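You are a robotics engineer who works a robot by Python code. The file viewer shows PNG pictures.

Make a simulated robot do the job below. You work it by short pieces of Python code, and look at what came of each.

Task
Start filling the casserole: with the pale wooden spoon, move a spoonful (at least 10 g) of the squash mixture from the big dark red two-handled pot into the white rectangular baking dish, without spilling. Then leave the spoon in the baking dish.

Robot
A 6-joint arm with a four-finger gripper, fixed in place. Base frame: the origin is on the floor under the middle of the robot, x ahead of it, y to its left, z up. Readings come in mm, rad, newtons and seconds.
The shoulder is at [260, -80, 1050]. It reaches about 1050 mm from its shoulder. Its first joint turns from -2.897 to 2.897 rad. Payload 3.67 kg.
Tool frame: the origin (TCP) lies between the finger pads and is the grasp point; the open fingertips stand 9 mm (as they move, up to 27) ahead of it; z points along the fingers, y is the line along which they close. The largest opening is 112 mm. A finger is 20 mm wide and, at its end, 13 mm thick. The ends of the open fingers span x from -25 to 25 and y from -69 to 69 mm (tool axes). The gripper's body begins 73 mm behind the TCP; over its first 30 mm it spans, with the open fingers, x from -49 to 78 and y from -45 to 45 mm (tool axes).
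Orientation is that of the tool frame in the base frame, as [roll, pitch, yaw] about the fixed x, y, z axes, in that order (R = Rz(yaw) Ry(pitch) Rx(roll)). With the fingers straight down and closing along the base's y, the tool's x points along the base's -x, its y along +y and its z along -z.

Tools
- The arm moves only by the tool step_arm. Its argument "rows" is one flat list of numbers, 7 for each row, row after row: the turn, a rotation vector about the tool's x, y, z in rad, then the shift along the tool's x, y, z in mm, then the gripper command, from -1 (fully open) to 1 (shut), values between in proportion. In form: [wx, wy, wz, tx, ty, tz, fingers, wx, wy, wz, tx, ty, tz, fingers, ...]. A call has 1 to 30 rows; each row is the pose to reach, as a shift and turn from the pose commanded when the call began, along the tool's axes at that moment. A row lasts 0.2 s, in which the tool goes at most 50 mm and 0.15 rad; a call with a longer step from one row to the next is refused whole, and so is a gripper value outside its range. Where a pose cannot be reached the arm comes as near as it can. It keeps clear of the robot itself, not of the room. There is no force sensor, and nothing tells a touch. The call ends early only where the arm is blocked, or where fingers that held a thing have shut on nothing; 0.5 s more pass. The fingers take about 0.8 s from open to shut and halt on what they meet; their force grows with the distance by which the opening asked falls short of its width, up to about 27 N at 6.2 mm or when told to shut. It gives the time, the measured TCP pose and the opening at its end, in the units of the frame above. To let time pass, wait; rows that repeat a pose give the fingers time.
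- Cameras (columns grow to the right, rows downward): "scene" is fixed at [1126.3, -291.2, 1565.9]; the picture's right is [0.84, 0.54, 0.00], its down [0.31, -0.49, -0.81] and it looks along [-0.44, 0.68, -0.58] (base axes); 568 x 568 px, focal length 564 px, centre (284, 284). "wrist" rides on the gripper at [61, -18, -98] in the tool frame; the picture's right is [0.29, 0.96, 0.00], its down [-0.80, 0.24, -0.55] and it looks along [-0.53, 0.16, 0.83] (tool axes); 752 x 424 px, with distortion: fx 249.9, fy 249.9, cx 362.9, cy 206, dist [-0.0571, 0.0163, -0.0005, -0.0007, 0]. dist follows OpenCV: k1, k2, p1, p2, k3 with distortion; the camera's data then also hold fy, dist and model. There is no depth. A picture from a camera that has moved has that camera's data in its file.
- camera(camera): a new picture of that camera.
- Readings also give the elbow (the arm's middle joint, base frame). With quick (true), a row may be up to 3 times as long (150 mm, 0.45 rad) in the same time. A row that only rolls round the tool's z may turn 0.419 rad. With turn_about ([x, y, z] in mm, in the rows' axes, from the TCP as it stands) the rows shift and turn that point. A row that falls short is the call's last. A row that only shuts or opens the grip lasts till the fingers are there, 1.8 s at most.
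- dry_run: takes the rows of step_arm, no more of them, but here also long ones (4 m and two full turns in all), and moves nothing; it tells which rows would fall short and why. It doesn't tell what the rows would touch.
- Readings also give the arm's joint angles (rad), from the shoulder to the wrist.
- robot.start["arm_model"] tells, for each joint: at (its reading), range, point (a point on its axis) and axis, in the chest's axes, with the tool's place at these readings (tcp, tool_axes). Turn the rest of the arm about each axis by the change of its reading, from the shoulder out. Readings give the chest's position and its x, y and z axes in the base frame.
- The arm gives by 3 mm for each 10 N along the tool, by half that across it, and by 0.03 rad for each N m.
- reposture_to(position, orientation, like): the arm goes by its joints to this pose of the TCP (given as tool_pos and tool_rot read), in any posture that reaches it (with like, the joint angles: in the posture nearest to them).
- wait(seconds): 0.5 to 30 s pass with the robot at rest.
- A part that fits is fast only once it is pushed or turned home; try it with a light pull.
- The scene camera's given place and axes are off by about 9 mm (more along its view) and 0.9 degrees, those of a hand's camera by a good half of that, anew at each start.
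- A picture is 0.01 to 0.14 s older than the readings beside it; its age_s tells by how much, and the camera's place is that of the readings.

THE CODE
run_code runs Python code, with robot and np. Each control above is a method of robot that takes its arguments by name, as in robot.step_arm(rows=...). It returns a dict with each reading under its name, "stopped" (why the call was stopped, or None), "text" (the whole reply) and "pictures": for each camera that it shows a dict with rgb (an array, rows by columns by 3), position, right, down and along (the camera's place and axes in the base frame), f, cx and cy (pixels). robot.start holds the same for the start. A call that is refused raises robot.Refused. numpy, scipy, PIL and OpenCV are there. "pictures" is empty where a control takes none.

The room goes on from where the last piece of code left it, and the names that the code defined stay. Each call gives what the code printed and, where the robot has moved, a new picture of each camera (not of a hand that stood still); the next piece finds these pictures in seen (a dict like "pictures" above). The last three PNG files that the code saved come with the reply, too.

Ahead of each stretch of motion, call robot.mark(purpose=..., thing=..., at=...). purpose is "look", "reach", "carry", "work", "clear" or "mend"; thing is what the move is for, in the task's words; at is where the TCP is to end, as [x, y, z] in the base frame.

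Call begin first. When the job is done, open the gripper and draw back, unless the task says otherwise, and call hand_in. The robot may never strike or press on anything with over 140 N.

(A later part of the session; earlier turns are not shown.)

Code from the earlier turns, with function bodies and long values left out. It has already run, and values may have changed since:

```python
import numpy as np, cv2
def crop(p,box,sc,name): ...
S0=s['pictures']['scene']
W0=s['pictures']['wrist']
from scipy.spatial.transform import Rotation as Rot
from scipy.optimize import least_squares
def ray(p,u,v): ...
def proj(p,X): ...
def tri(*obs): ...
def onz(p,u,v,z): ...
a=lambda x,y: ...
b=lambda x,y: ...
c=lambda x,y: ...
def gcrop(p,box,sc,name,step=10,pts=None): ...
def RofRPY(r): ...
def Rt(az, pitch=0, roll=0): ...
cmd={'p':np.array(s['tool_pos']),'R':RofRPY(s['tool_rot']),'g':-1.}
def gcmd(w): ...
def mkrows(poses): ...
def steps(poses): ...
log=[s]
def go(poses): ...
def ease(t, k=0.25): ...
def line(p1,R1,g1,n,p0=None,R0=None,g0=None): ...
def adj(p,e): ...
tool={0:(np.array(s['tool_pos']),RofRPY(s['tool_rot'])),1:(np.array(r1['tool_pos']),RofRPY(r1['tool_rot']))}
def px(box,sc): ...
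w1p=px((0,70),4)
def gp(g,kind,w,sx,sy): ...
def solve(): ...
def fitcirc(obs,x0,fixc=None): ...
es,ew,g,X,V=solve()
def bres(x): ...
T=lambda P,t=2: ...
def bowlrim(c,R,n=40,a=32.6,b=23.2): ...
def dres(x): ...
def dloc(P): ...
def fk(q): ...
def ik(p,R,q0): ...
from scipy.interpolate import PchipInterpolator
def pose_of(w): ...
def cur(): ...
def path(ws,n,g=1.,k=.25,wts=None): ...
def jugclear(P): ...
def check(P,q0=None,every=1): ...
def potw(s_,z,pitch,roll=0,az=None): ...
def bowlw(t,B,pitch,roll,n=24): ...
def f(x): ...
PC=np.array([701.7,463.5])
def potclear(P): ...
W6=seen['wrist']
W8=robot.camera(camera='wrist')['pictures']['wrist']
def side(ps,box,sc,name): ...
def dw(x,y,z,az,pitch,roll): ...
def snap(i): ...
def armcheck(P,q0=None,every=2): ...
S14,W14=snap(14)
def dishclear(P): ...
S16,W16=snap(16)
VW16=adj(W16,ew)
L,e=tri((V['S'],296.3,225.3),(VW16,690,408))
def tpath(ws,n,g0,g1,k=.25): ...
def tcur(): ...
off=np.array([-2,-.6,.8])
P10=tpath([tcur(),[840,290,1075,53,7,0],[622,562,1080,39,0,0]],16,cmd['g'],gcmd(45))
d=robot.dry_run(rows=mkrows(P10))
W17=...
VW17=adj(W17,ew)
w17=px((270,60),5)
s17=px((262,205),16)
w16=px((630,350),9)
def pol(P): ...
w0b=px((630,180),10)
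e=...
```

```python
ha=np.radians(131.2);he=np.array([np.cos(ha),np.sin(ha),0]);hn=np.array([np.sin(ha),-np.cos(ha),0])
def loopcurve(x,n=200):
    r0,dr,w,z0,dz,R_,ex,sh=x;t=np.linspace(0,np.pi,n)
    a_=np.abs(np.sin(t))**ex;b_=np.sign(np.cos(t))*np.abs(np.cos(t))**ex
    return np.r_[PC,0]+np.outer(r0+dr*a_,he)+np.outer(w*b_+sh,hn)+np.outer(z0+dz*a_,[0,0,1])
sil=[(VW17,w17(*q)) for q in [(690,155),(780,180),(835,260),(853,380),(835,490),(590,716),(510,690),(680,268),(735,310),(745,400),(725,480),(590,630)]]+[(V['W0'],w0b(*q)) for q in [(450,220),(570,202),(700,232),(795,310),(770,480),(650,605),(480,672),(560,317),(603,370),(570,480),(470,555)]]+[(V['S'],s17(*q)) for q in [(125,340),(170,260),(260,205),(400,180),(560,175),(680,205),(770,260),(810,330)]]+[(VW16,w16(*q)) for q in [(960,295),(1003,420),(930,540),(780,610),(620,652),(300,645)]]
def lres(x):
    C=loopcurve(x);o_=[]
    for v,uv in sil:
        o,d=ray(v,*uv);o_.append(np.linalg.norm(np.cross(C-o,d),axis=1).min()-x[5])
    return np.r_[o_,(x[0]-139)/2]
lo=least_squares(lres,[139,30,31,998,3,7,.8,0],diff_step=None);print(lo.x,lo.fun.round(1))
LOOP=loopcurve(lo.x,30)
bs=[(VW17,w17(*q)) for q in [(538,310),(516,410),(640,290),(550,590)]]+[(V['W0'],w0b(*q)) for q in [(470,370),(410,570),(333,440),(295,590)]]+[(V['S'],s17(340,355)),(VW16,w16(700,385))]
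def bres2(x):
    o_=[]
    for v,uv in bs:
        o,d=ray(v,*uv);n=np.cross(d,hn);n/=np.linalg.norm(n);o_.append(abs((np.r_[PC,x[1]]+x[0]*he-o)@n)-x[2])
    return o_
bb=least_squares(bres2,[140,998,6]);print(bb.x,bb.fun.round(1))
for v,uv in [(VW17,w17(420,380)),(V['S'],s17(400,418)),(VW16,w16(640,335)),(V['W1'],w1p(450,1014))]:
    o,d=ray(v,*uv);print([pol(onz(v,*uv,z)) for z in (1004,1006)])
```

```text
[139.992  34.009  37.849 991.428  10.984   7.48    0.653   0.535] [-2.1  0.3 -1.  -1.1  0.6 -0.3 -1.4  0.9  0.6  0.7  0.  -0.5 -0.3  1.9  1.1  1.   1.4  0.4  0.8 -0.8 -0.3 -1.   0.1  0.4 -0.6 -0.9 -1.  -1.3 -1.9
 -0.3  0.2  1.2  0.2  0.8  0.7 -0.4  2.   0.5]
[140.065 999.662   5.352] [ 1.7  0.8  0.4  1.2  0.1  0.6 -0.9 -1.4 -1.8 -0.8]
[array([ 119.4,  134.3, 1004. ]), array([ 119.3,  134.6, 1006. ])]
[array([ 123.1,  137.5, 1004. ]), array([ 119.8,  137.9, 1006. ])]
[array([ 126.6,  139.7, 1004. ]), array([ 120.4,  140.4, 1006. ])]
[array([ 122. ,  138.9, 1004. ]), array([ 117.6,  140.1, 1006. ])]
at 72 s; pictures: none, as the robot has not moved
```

```python
off=np.array([0,-1.,1.3])
P=tpath([tcur(),[610.1,557.9,1041,46,0,0]],7,cmd['g'],gcmd(31))
robot.mark(purpose='mend',thing='stray piece of squash on the pot handle',at=[610,558,1034])
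r=go(P);S18,W18=snap(18)
VW18=adj(W18,ew)
gcrop(W18,(280,120,440,280),6,'a.png',pts=proj(VW18,np.array([[621.6,567.7,1010],[608.3,561.9,1012.8],[625.3,582.1,1013.2]])));gcrop(S18,(255,190,335,260),12,'b.png')
```

```text
t: 73.7
tool_pos: [608.2, 559.0, 1039.6]
tool_rot: [-3.137, 0.0, -2.339]
width: 30.8
joint angles: [-1.168, 0.848, 0.0, 0.887, -0.003, 1.407, 0.367]
elbow: [396.2, 237.4, 1300.5]
joints allow a turn about the tool's z of: [2.618, -3.316]
chest position: [262.8, 0.2, 1049.3]
chest axes: [[1.0, 0.0, -0.0014], [0.0, 1.0, -0.0015], [0.0014, 0.0015, 1.0]]
stopped None err [-1.9  0.1 -0.1] [-0.003 -0.003 -0.   ]
at 74 s; pictures: scene, wrist, a.png, b.png
```

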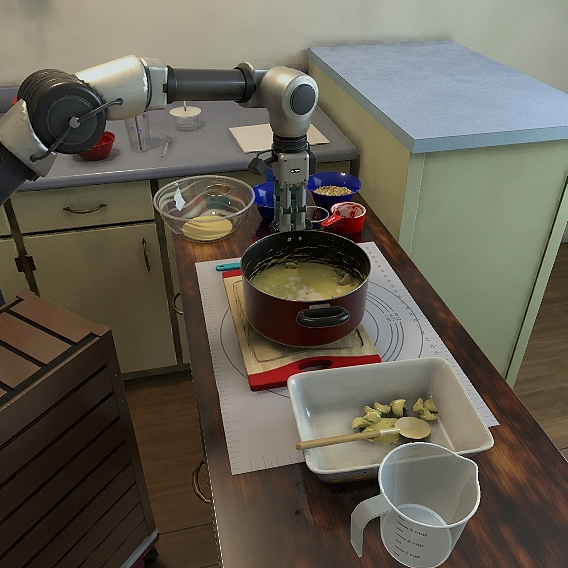

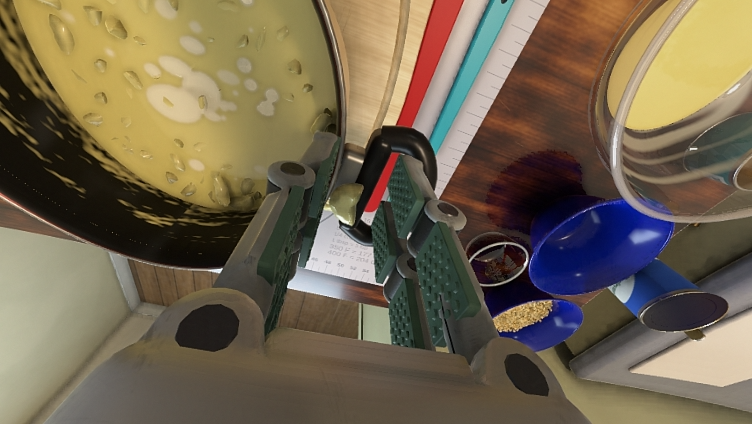

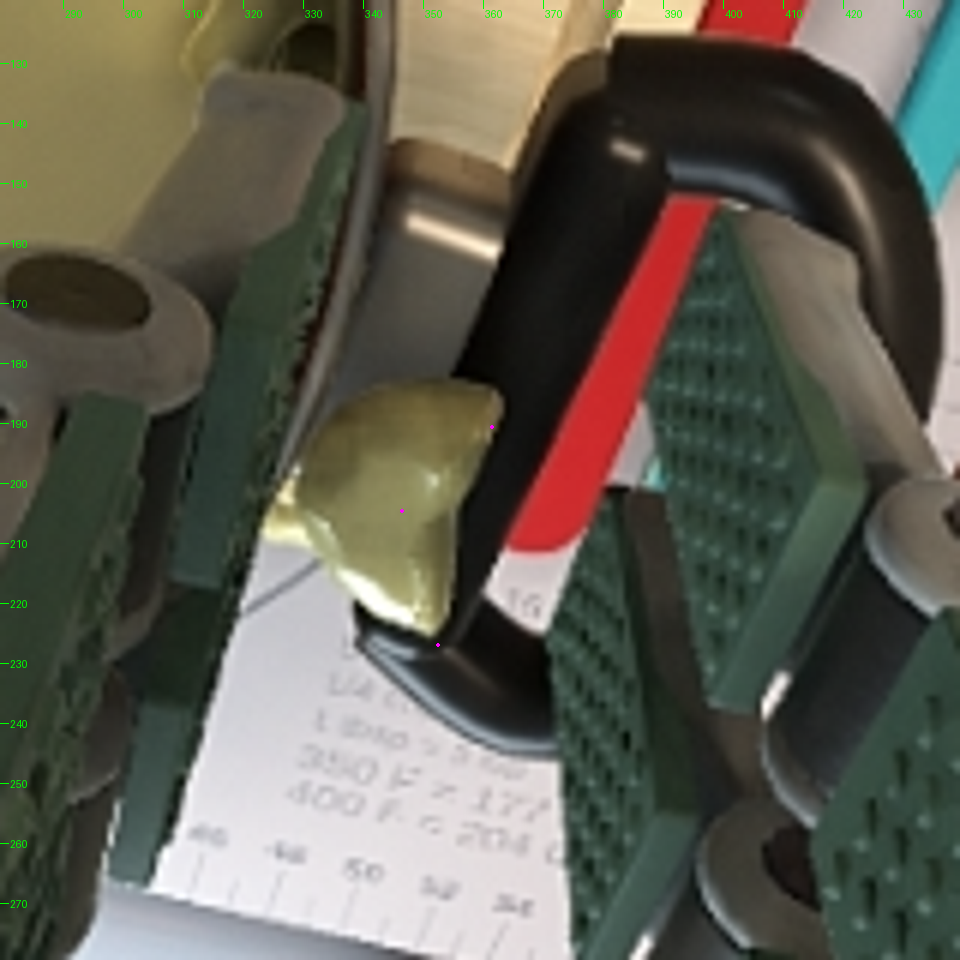

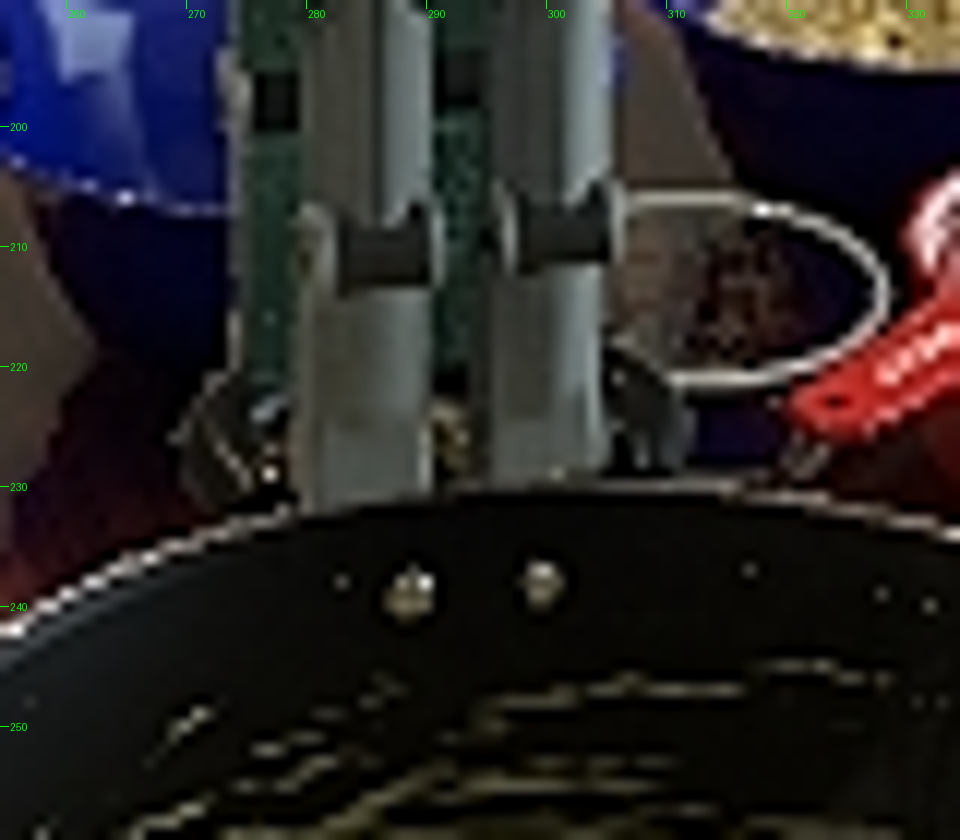

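```python
p1=cmd['p']+[1.,-.8,-6];R0=cmd['R']
r=go([(p1,R0,cmd['g']),(p1,R0,gcmd(12))]);S19,W19=snap(19)
gcrop(W19,(280,120,440,280),6,'a.png');gcrop(S19,(255,190,335,260),12,'b.png')
```

```text
t: 74.6
tool_pos: [609.7, 557.2, 1034.1]
tool_rot: [-3.137, -0.002, -2.339]
width: 13.1
joint angles: [-1.166, 0.846, 0.0, 0.904, -0.003, 1.391, 0.365]
elbow: [399.0, 239.3, 1302.3]
joints allow a turn about the tool's z of: [2.618, -3.316]
chest position: [262.8, 0.1, 1049.3]
chest axes: [[1.0, 0.0, -0.0014], [0.0, 1.0, -0.0015], [0.0014, 0.0015, 1.0]]
stopped None err [-1.4 -0.9  0.4] [-0.005 -0.002 -0.   ]
at 75 s; pictures: scene, wrist, a.png, b.png
```

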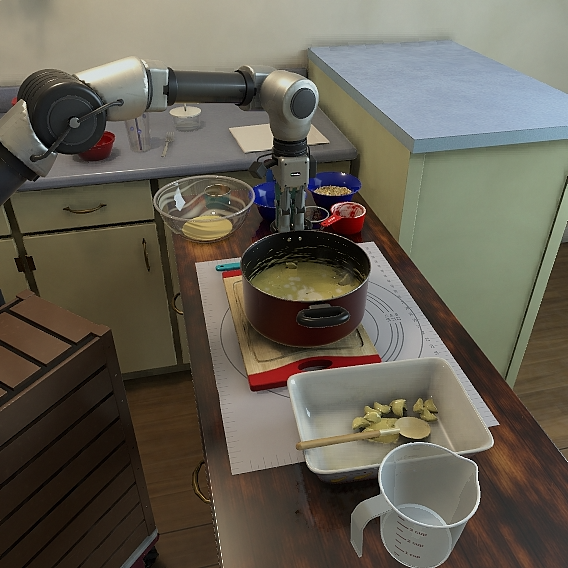

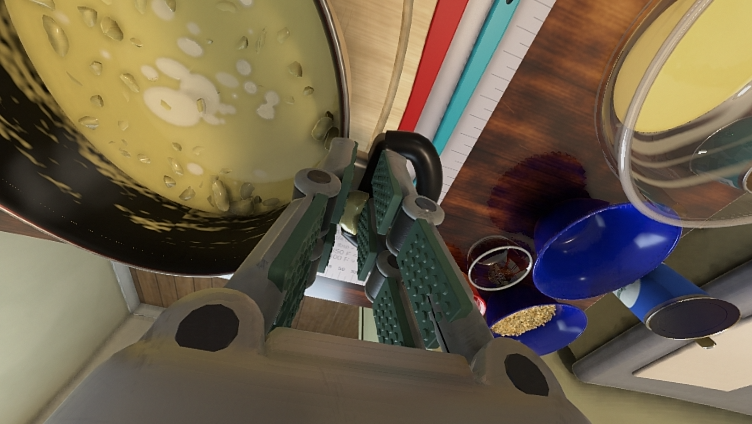

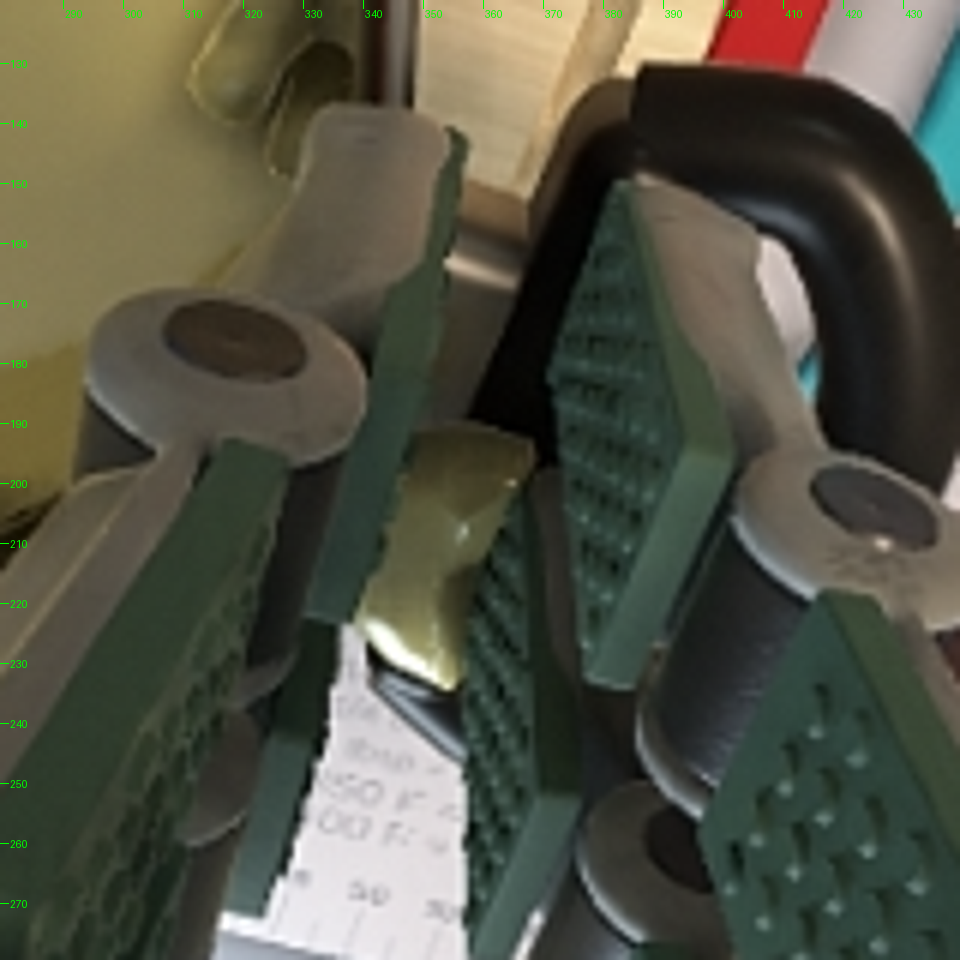

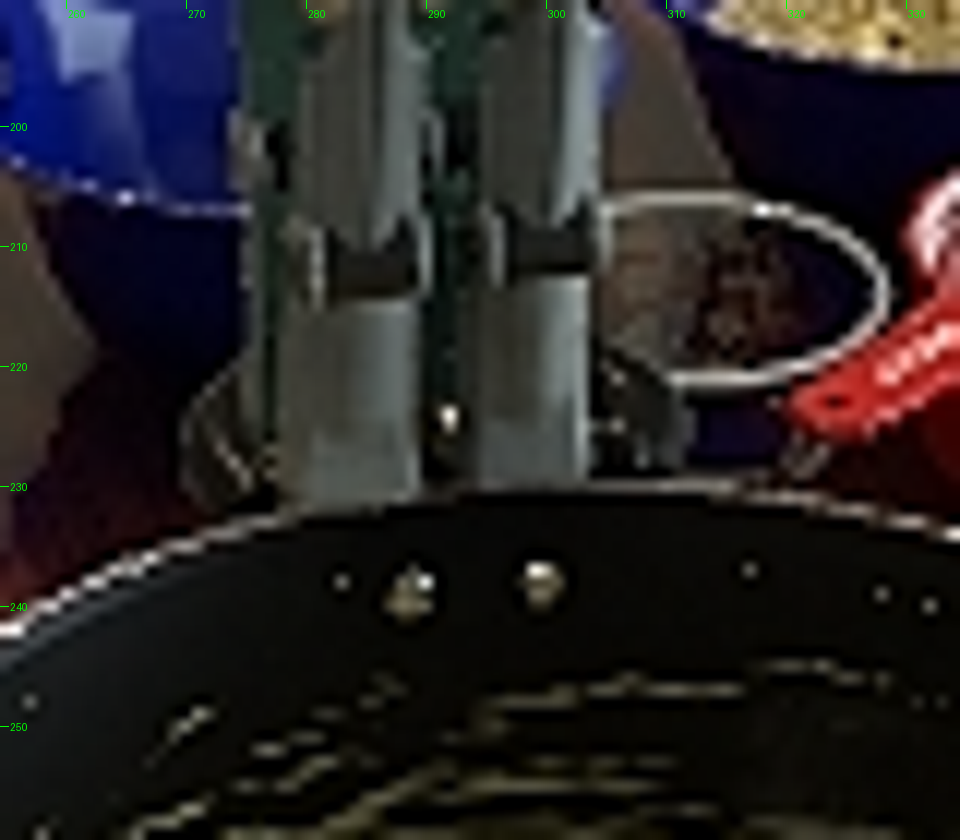

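```python
off=np.array([-1.4,-.8,.4]);w=tcur()
P=tpath([w,w+[4,-4,11,0,0,0],w+[34,-36,11,0,0,0],w+[50,-52,-42,0,0,0]],10,cmd['g'],cmd['g'])
robot.mark(purpose='mend',thing='stray piece of squash back into the pot',at=[float(x) for x in P[-1][0]+off])
r=go(P);S20,W20=snap(20)
gcrop(W20,(280,120,520,300),5,'a.png');gcrop(S20,(255,200,345,290),10,'b.png')
```

```text
t: 77.1
tool_pos: [661.0, 504.3, 993.3]
tool_rot: [-3.137, -0.002, -2.339]
width: 12.1
joint angles: [-1.07, 0.81, 0.0, 1.086, -0.003, 1.246, 0.269]
elbow: [419.7, 213.2, 1313.7]
joints allow a turn about the tool's z of: [2.618, -3.142]
chest position: [262.8, -0.0, 1049.3]
chest axes: [[1.0, -0.0001, -0.0014], [0.0001, 1.0, -0.0013], [0.0014, 0.0013, 1.0]]
stopped None err [-0.1 -1.8  1.6] [-0.005 -0.002 -0.   ]
at 77 s; pictures: scene, wrist, a.png, b.png
```

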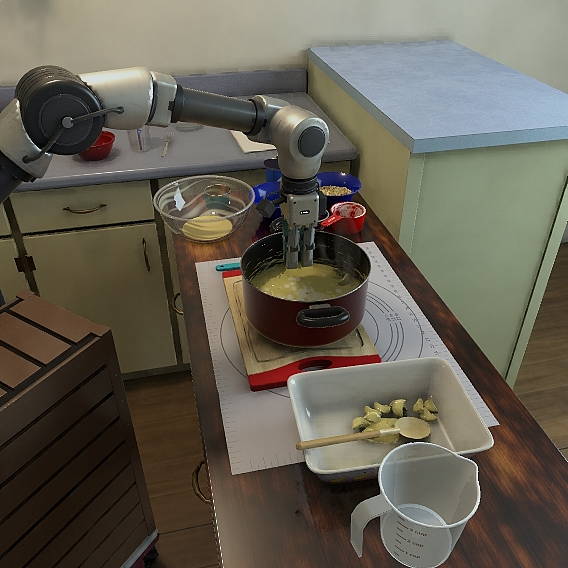

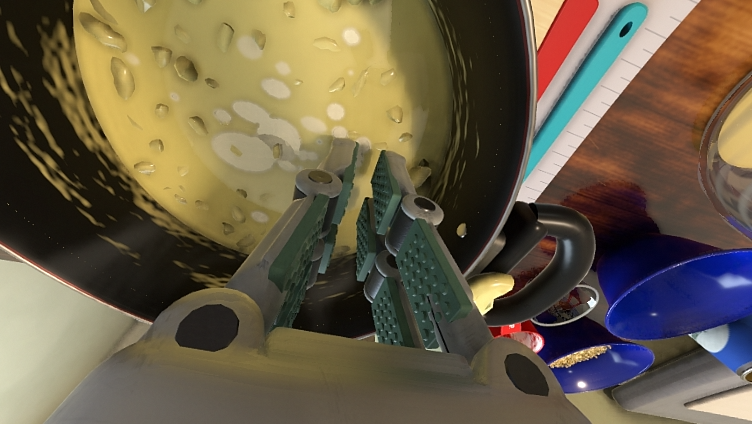

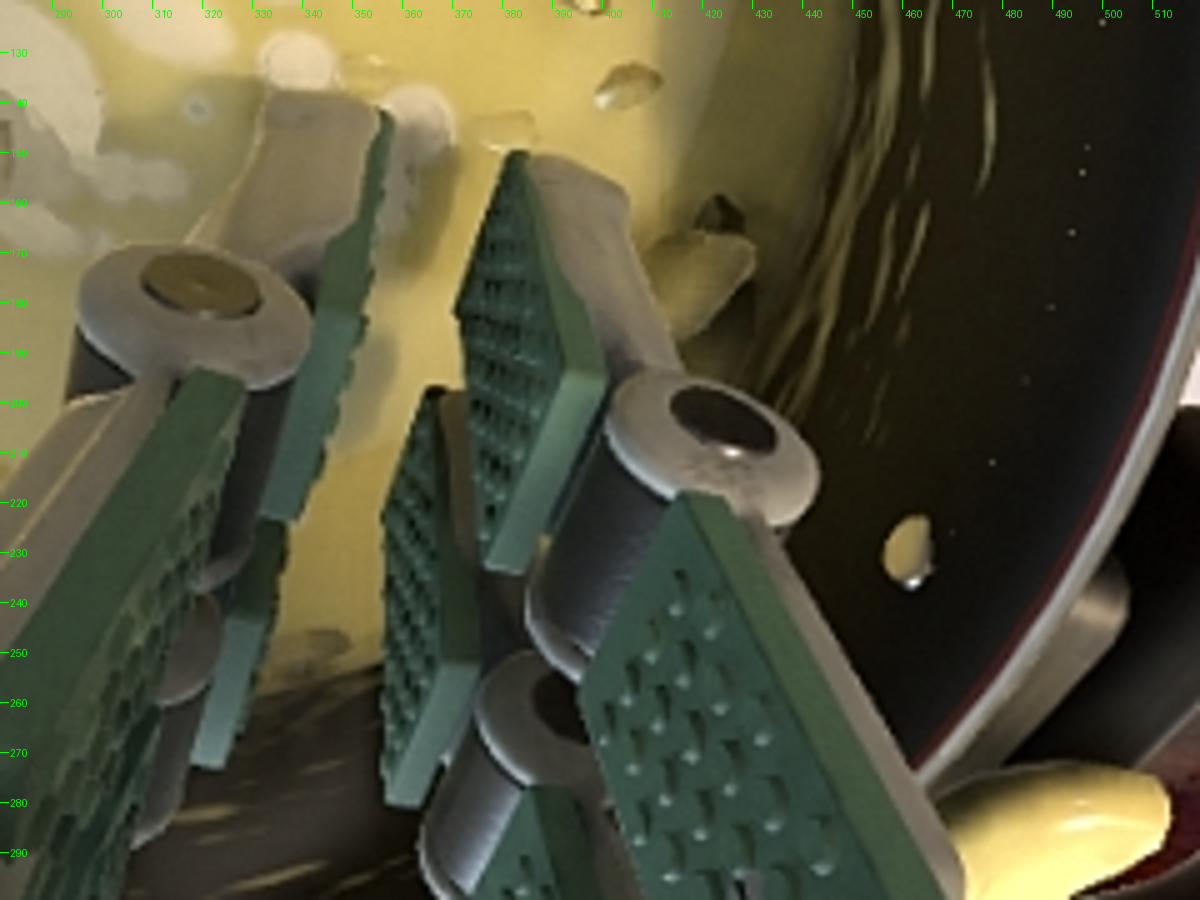

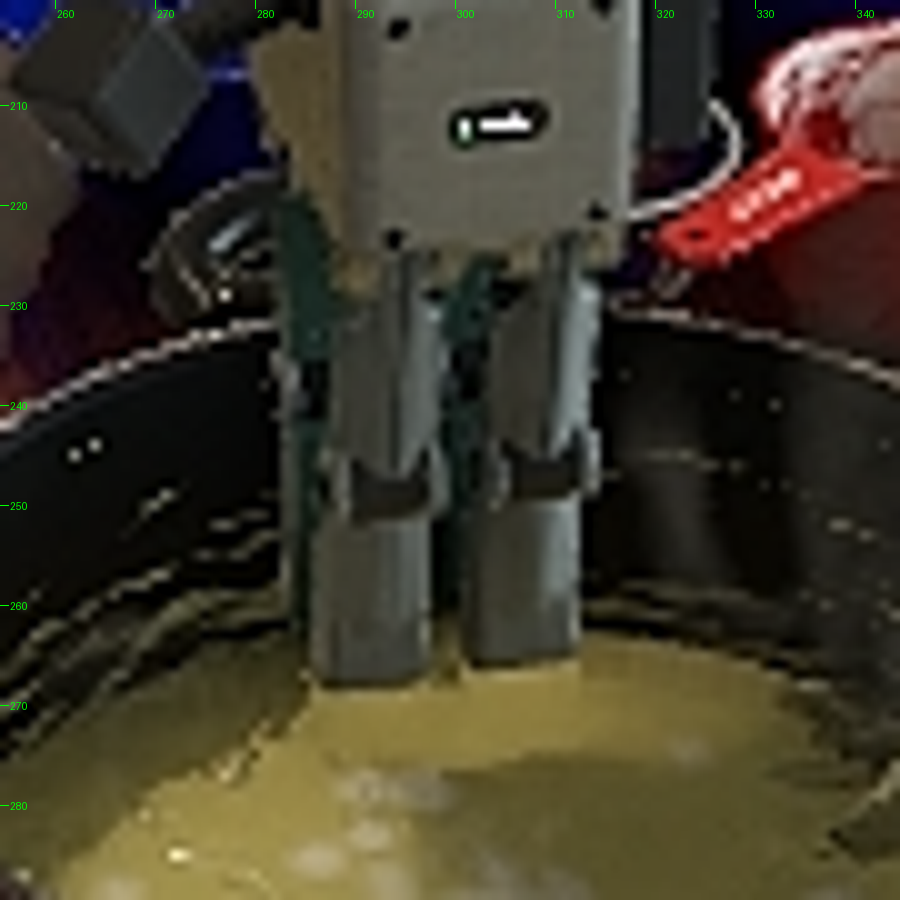

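```python
VW20=adj(W20,ew);VW19=adj(W19,ew)
A3=np.array([[621.6,567.7,1010],[608.3,561.9,1012.8],[625.3,582.1,1013.2]])
gcrop(W20,(440,190,610,340),6,'a.png',pts=proj(VW20,np.r_[A3,LOOP]))
print(proj(VW19,A3))
p_,R_=tool[19]
pp=proj(VW19,np.r_[A3,[p_+R_@[x,y,26.3] for x in(-24.5,-5,5,24.5) for y in(-9.5,3.5)]])
gcrop(W19,(320,170,390,250),12,'b.png',pts=pp)
```

```text
[[348.066 211.087]
 [363.665 197.033]
 [354.149 233.853]]
at 77 s; pictures: a.png, b.png
```

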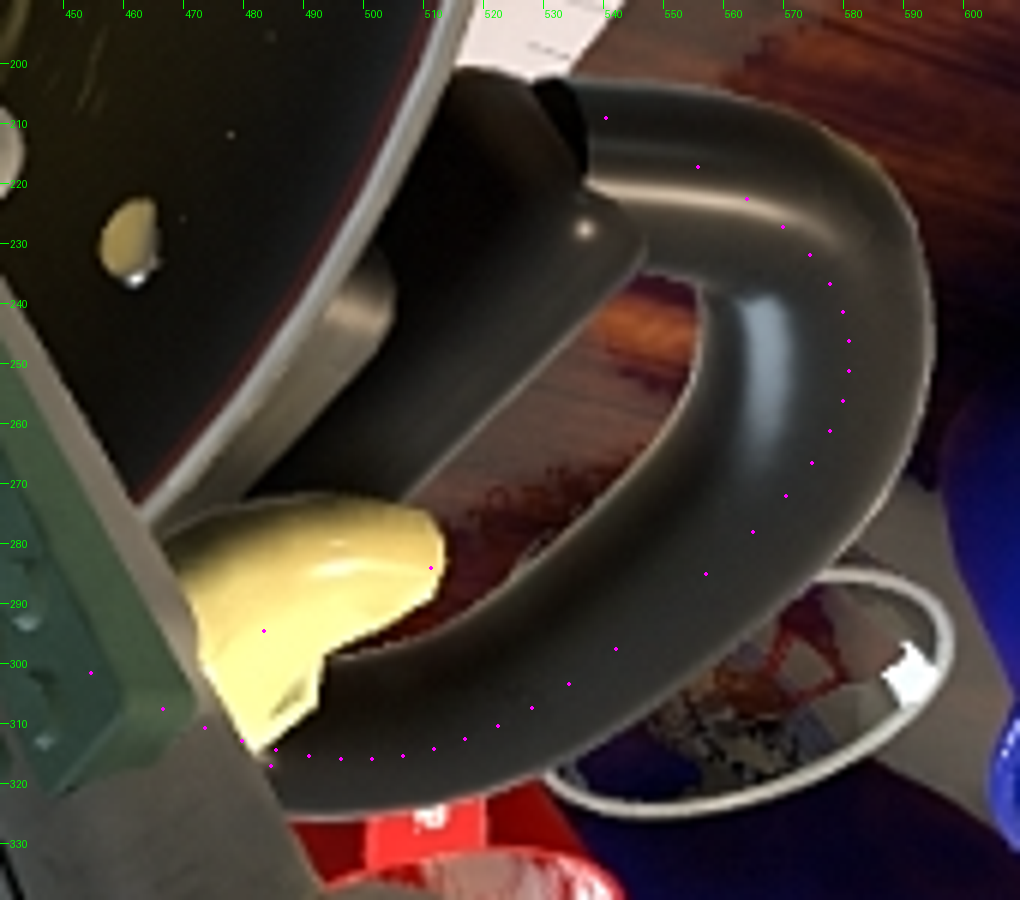

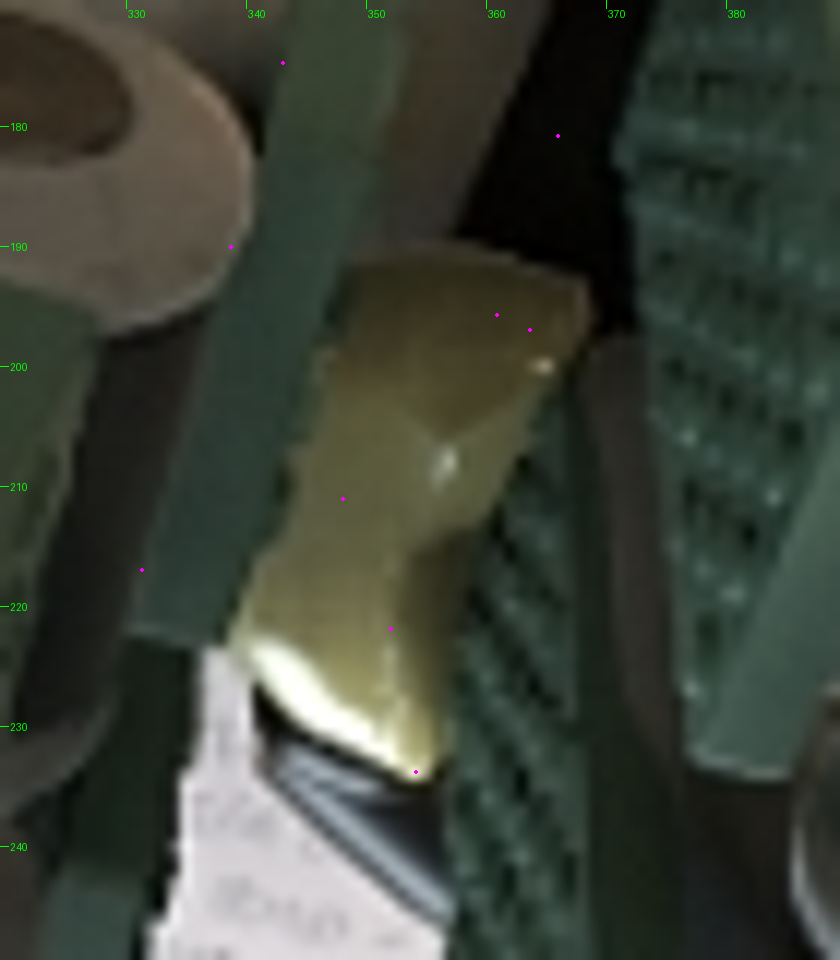

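```python
w=tcur();tg=np.array([611.6,555.3,1033.2,46,0,0])
P=tpath([w,tg+[36,-38,16,0,0,0],tg+[5,-5,19,0,0,0],tg],12,cmd['g'],gcmd(36),k=.3)
P=[(p,R,gcmd(min(36,12+5*(i+1)))) for i,(p,R,_) in enumerate(P)]
robot.mark(purpose='mend',thing='stray piece of squash on the pot handle',at=[float(x) for x in tg[:3]])
r=go(P);S21,W21=snap(21)
r=go([(cmd['p'],cmd['R'],gcmd(3))]);S22,W22=snap(22)
gcrop(W21,(280,120,440,280),6,'a.png');gcrop(W22,(280,120,440,280),6,'b.png')
```

```text
t: 79.8
tool_pos: [611.2, 554.8, 1033.6]
tool_rot: [-3.138, -0.007, -2.343]
width: 35.8
joint angles: [-1.162, 0.846, 0.0, 0.906, -0.002, 1.393, 0.361]
elbow: [397.0, 237.0, 1297.8]
joints allow a turn about the tool's z of: [2.618, -3.316]
chest position: [262.8, 0.2, 1049.3]
chest axes: [[1.0, 0.0, -0.0014], [0.0, 1.0, -0.0015], [0.0014, 0.0015, 1.0]]
stopped None err [-1.8 -1.3  0.8] [-0.008  0.002 -0.004]
t: 85.0
tool_pos: [611.2, 554.8, 1034.1]
tool_rot: [-3.136, -0.001, -2.34]
width: 7.8
joint angles: [-1.164, 0.841, 0.0, 0.918, -0.007, 1.382, 0.363]
elbow: [397.7, 235.6, 1302.6]
joints allow a turn about the tool's z of: [2.618, -3.316]
chest position: [262.8, 0.1, 1049.3]
chest axes: [[1.0, 0.0, -0.0014], [0.0, 1.0, -0.0015], [0.0014, 0.0015, 1.0]]
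stopped None err [-1.8 -1.3  1.3] [-0.005 -0.003 -0.001]
at 85 s; pictures: scene, wrist, a.png, b.png
```

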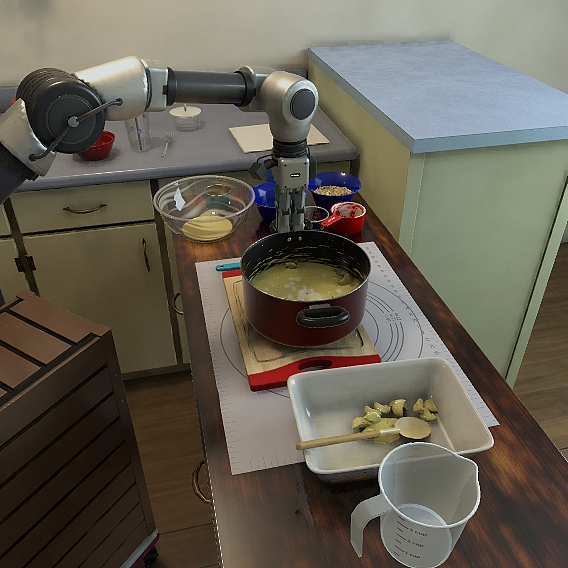

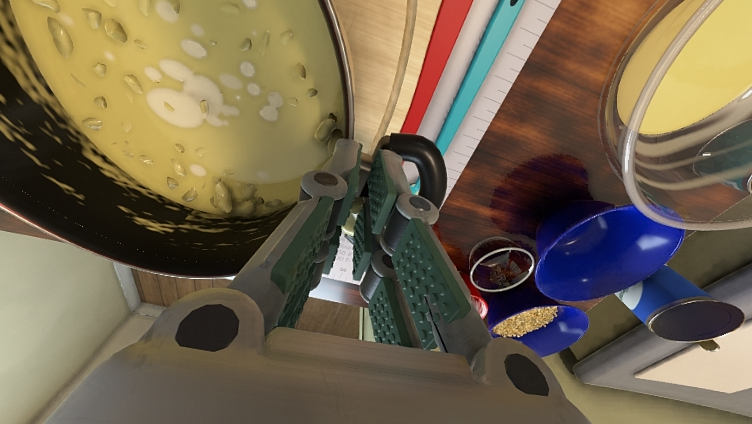

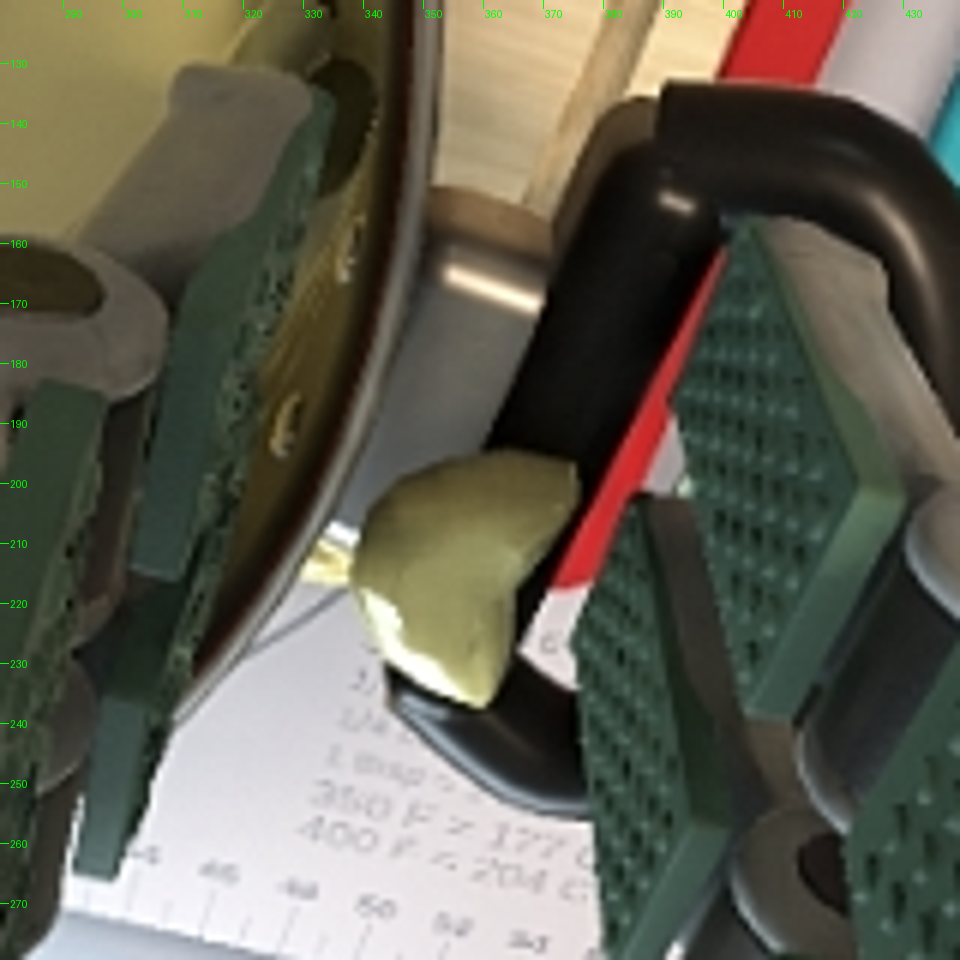

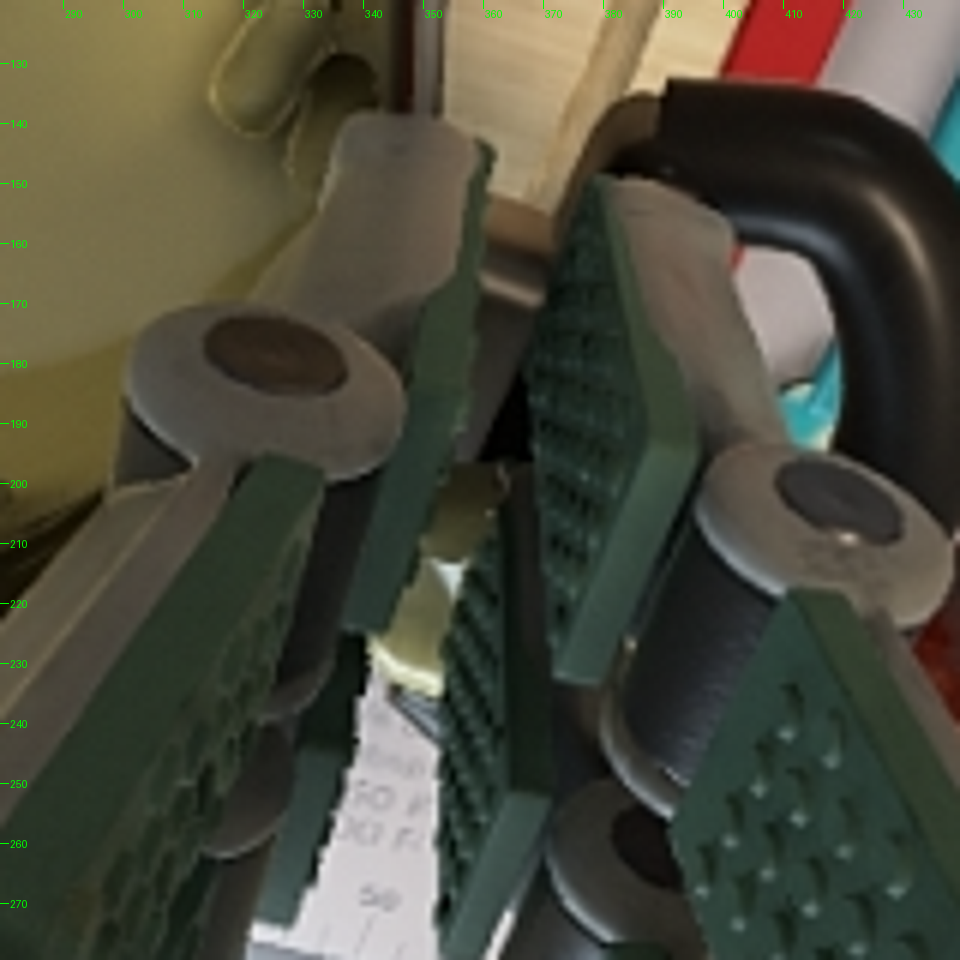

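```python
w=tcur()
P=tpath([w,w+[2,-2,14,0,0,0],w+[30,-32,14,0,0,0],w+[44,-46,-10,0,0,0]],9,cmd['g'],cmd['g'])
robot.mark(purpose='mend',thing='stray piece of squash back into the pot',at=[float(x) for x in P[-1][0]+off])
r=go(P);S23,W23=snap(23)
gcrop(W23,(280,120,560,320),4,'a.png');gcrop(S23,(255,200,345,290),10,'b.png')
```

```text
t: 87.1
tool_pos: [654.8, 509.1, 1023.5]
tool_rot: [-3.136, -0.001, -2.34]
width: 7.8
joint angles: [-1.08, 0.789, 0.0, 1.044, -0.005, 1.309, 0.281]
elbow: [412.6, 211.5, 1321.9]
joints allow a turn about the tool's z of: [2.618, -3.142]
chest position: [262.8, -0.0, 1049.3]
chest axes: [[1.0, 0.0, -0.0015], [0.0, 1.0, -0.0013], [0.0015, 0.0013, 1.0]]
stopped None err [-2.2 -1.   0.7] [-0.005 -0.003 -0.001]
at 87 s; pictures: scene, wrist, a.png, b.png
```

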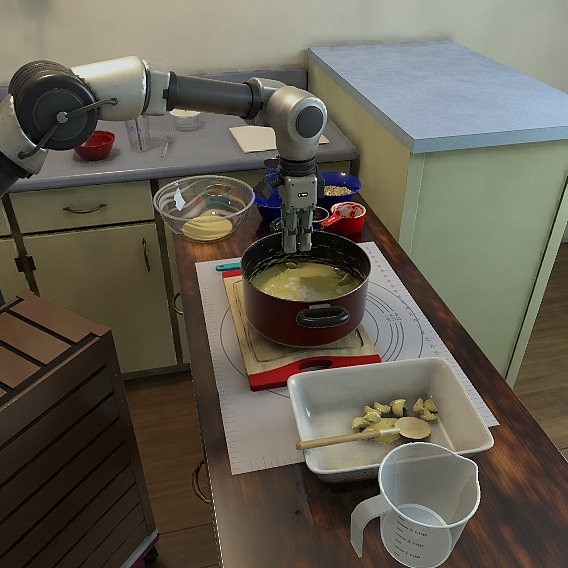

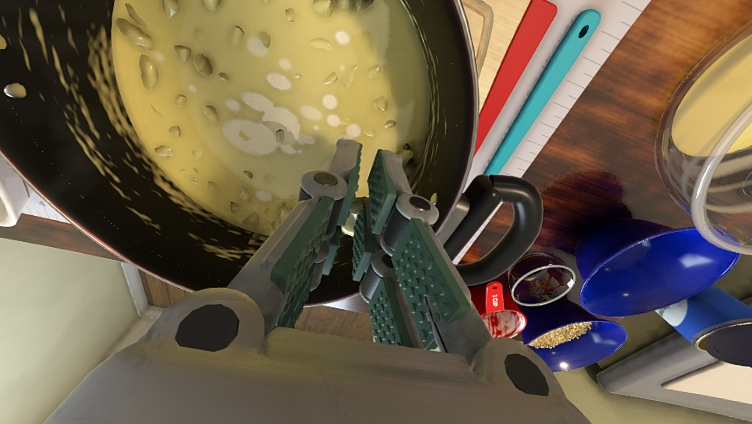

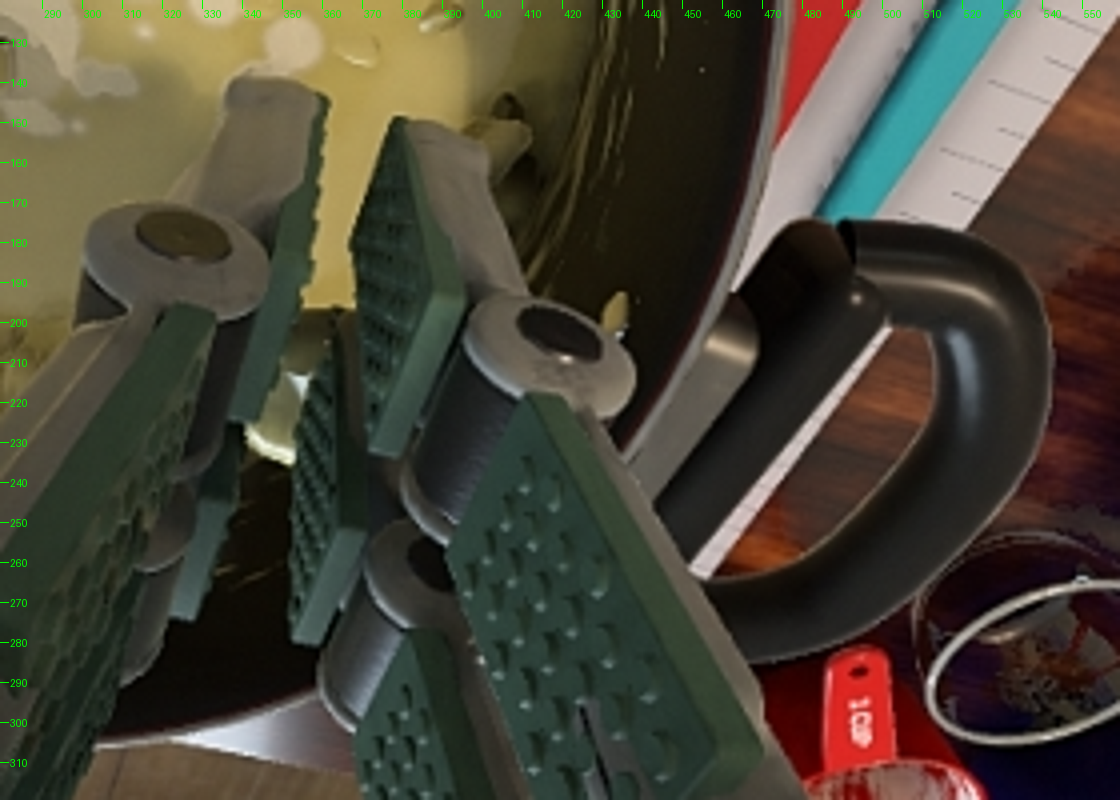

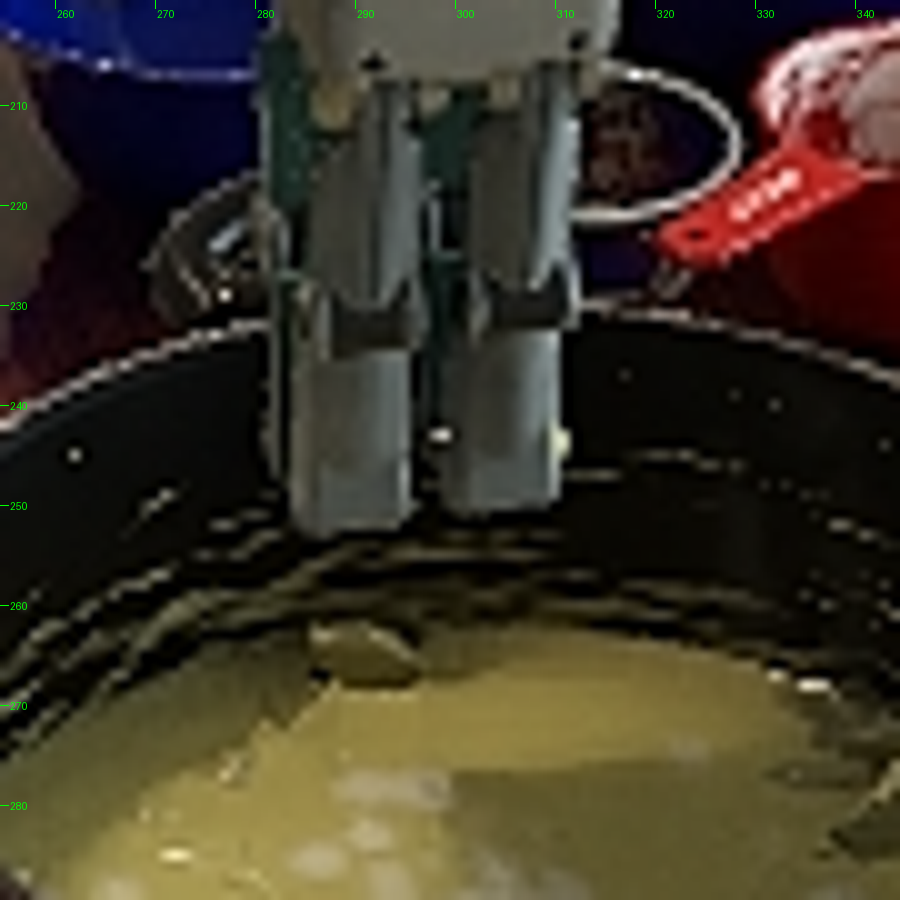

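```python
P=line(cmd['p']+[5,-6,-35],cmd['R'],cmd['g'],3);P+=[(P[-1][0],P[-1][1],gcmd(40))]
r=go(P);S24,W24=snap(24)
gcrop(W24,(280,120,440,280),6,'a.png')
```

```text
t: 91.4
tool_pos: [660.5, 501.6, 987.3]
tool_rot: [-3.14, -0.003, -2.338]
width: 40.3
joint angles: [-1.068, 0.805, 0.0, 1.11, -0.002, 1.229, 0.267]
elbow: [420.3, 210.1, 1314.0]
joints allow a turn about the tool's z of: [2.618, -3.142]
chest position: [262.8, -0.0, 1049.3]
chest axes: [[1.0, 0.0, -0.0015], [0.0, 1.0, -0.0013], [0.0015, 0.0013, 1.0]]
stopped None err [-1.5 -2.5 -0.5] [-0.003  0.001  0.001]
at 91 s; pictures: scene, wrist, a.png
```

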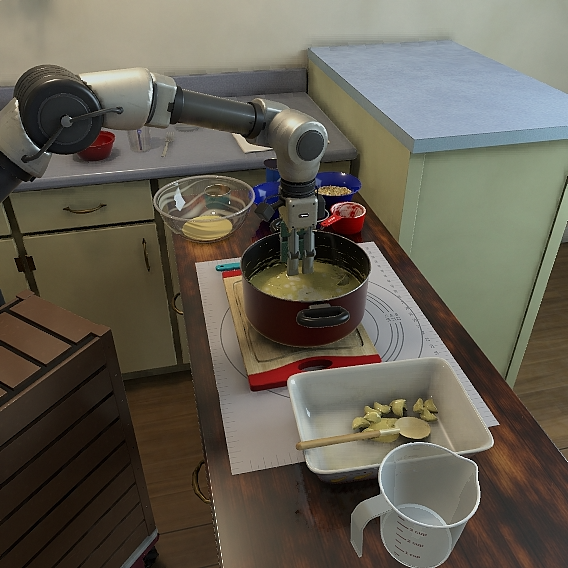

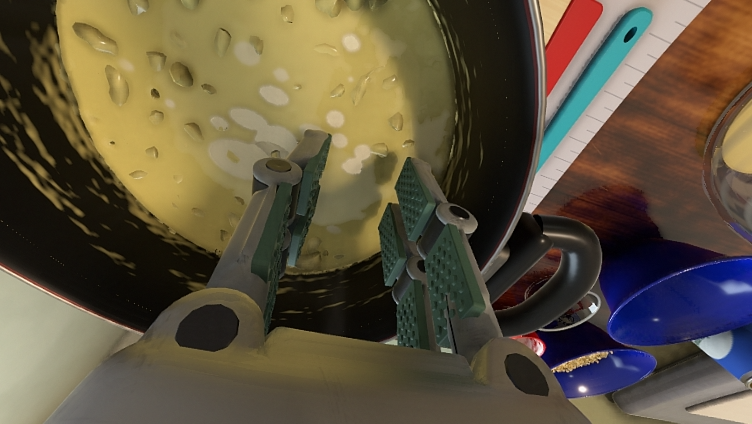

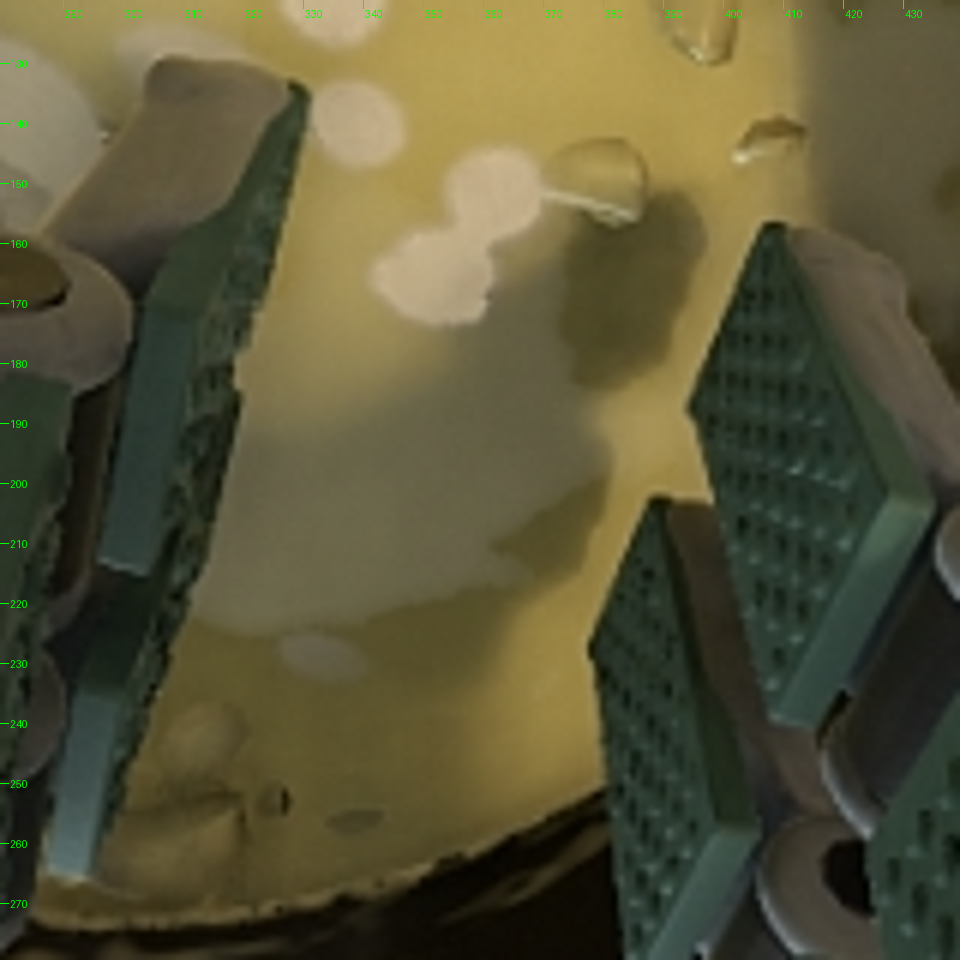

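```python
gcrop(S0,(145,145,375,255),5,'a.png')
gcrop(W17,(460,0,752,330),3.5,'b.png',step=20)
gcrop(S14,(120,240,370,430),4.5,'c.png',step=20,pts=proj(V['S'],np.r_[fk(log[[i for i,l in enumerate(log) if abs(l['t']-55.6)<.1][0]]['joint angles'])[2][2:],[tool[14][0]+tool[14][1]@[x,y,z] for x in(-30,30) for y in(-42,42) for z in(-77,-135)]]))
```

```text
at 91 s; pictures: a.png, b.png, c.png
```

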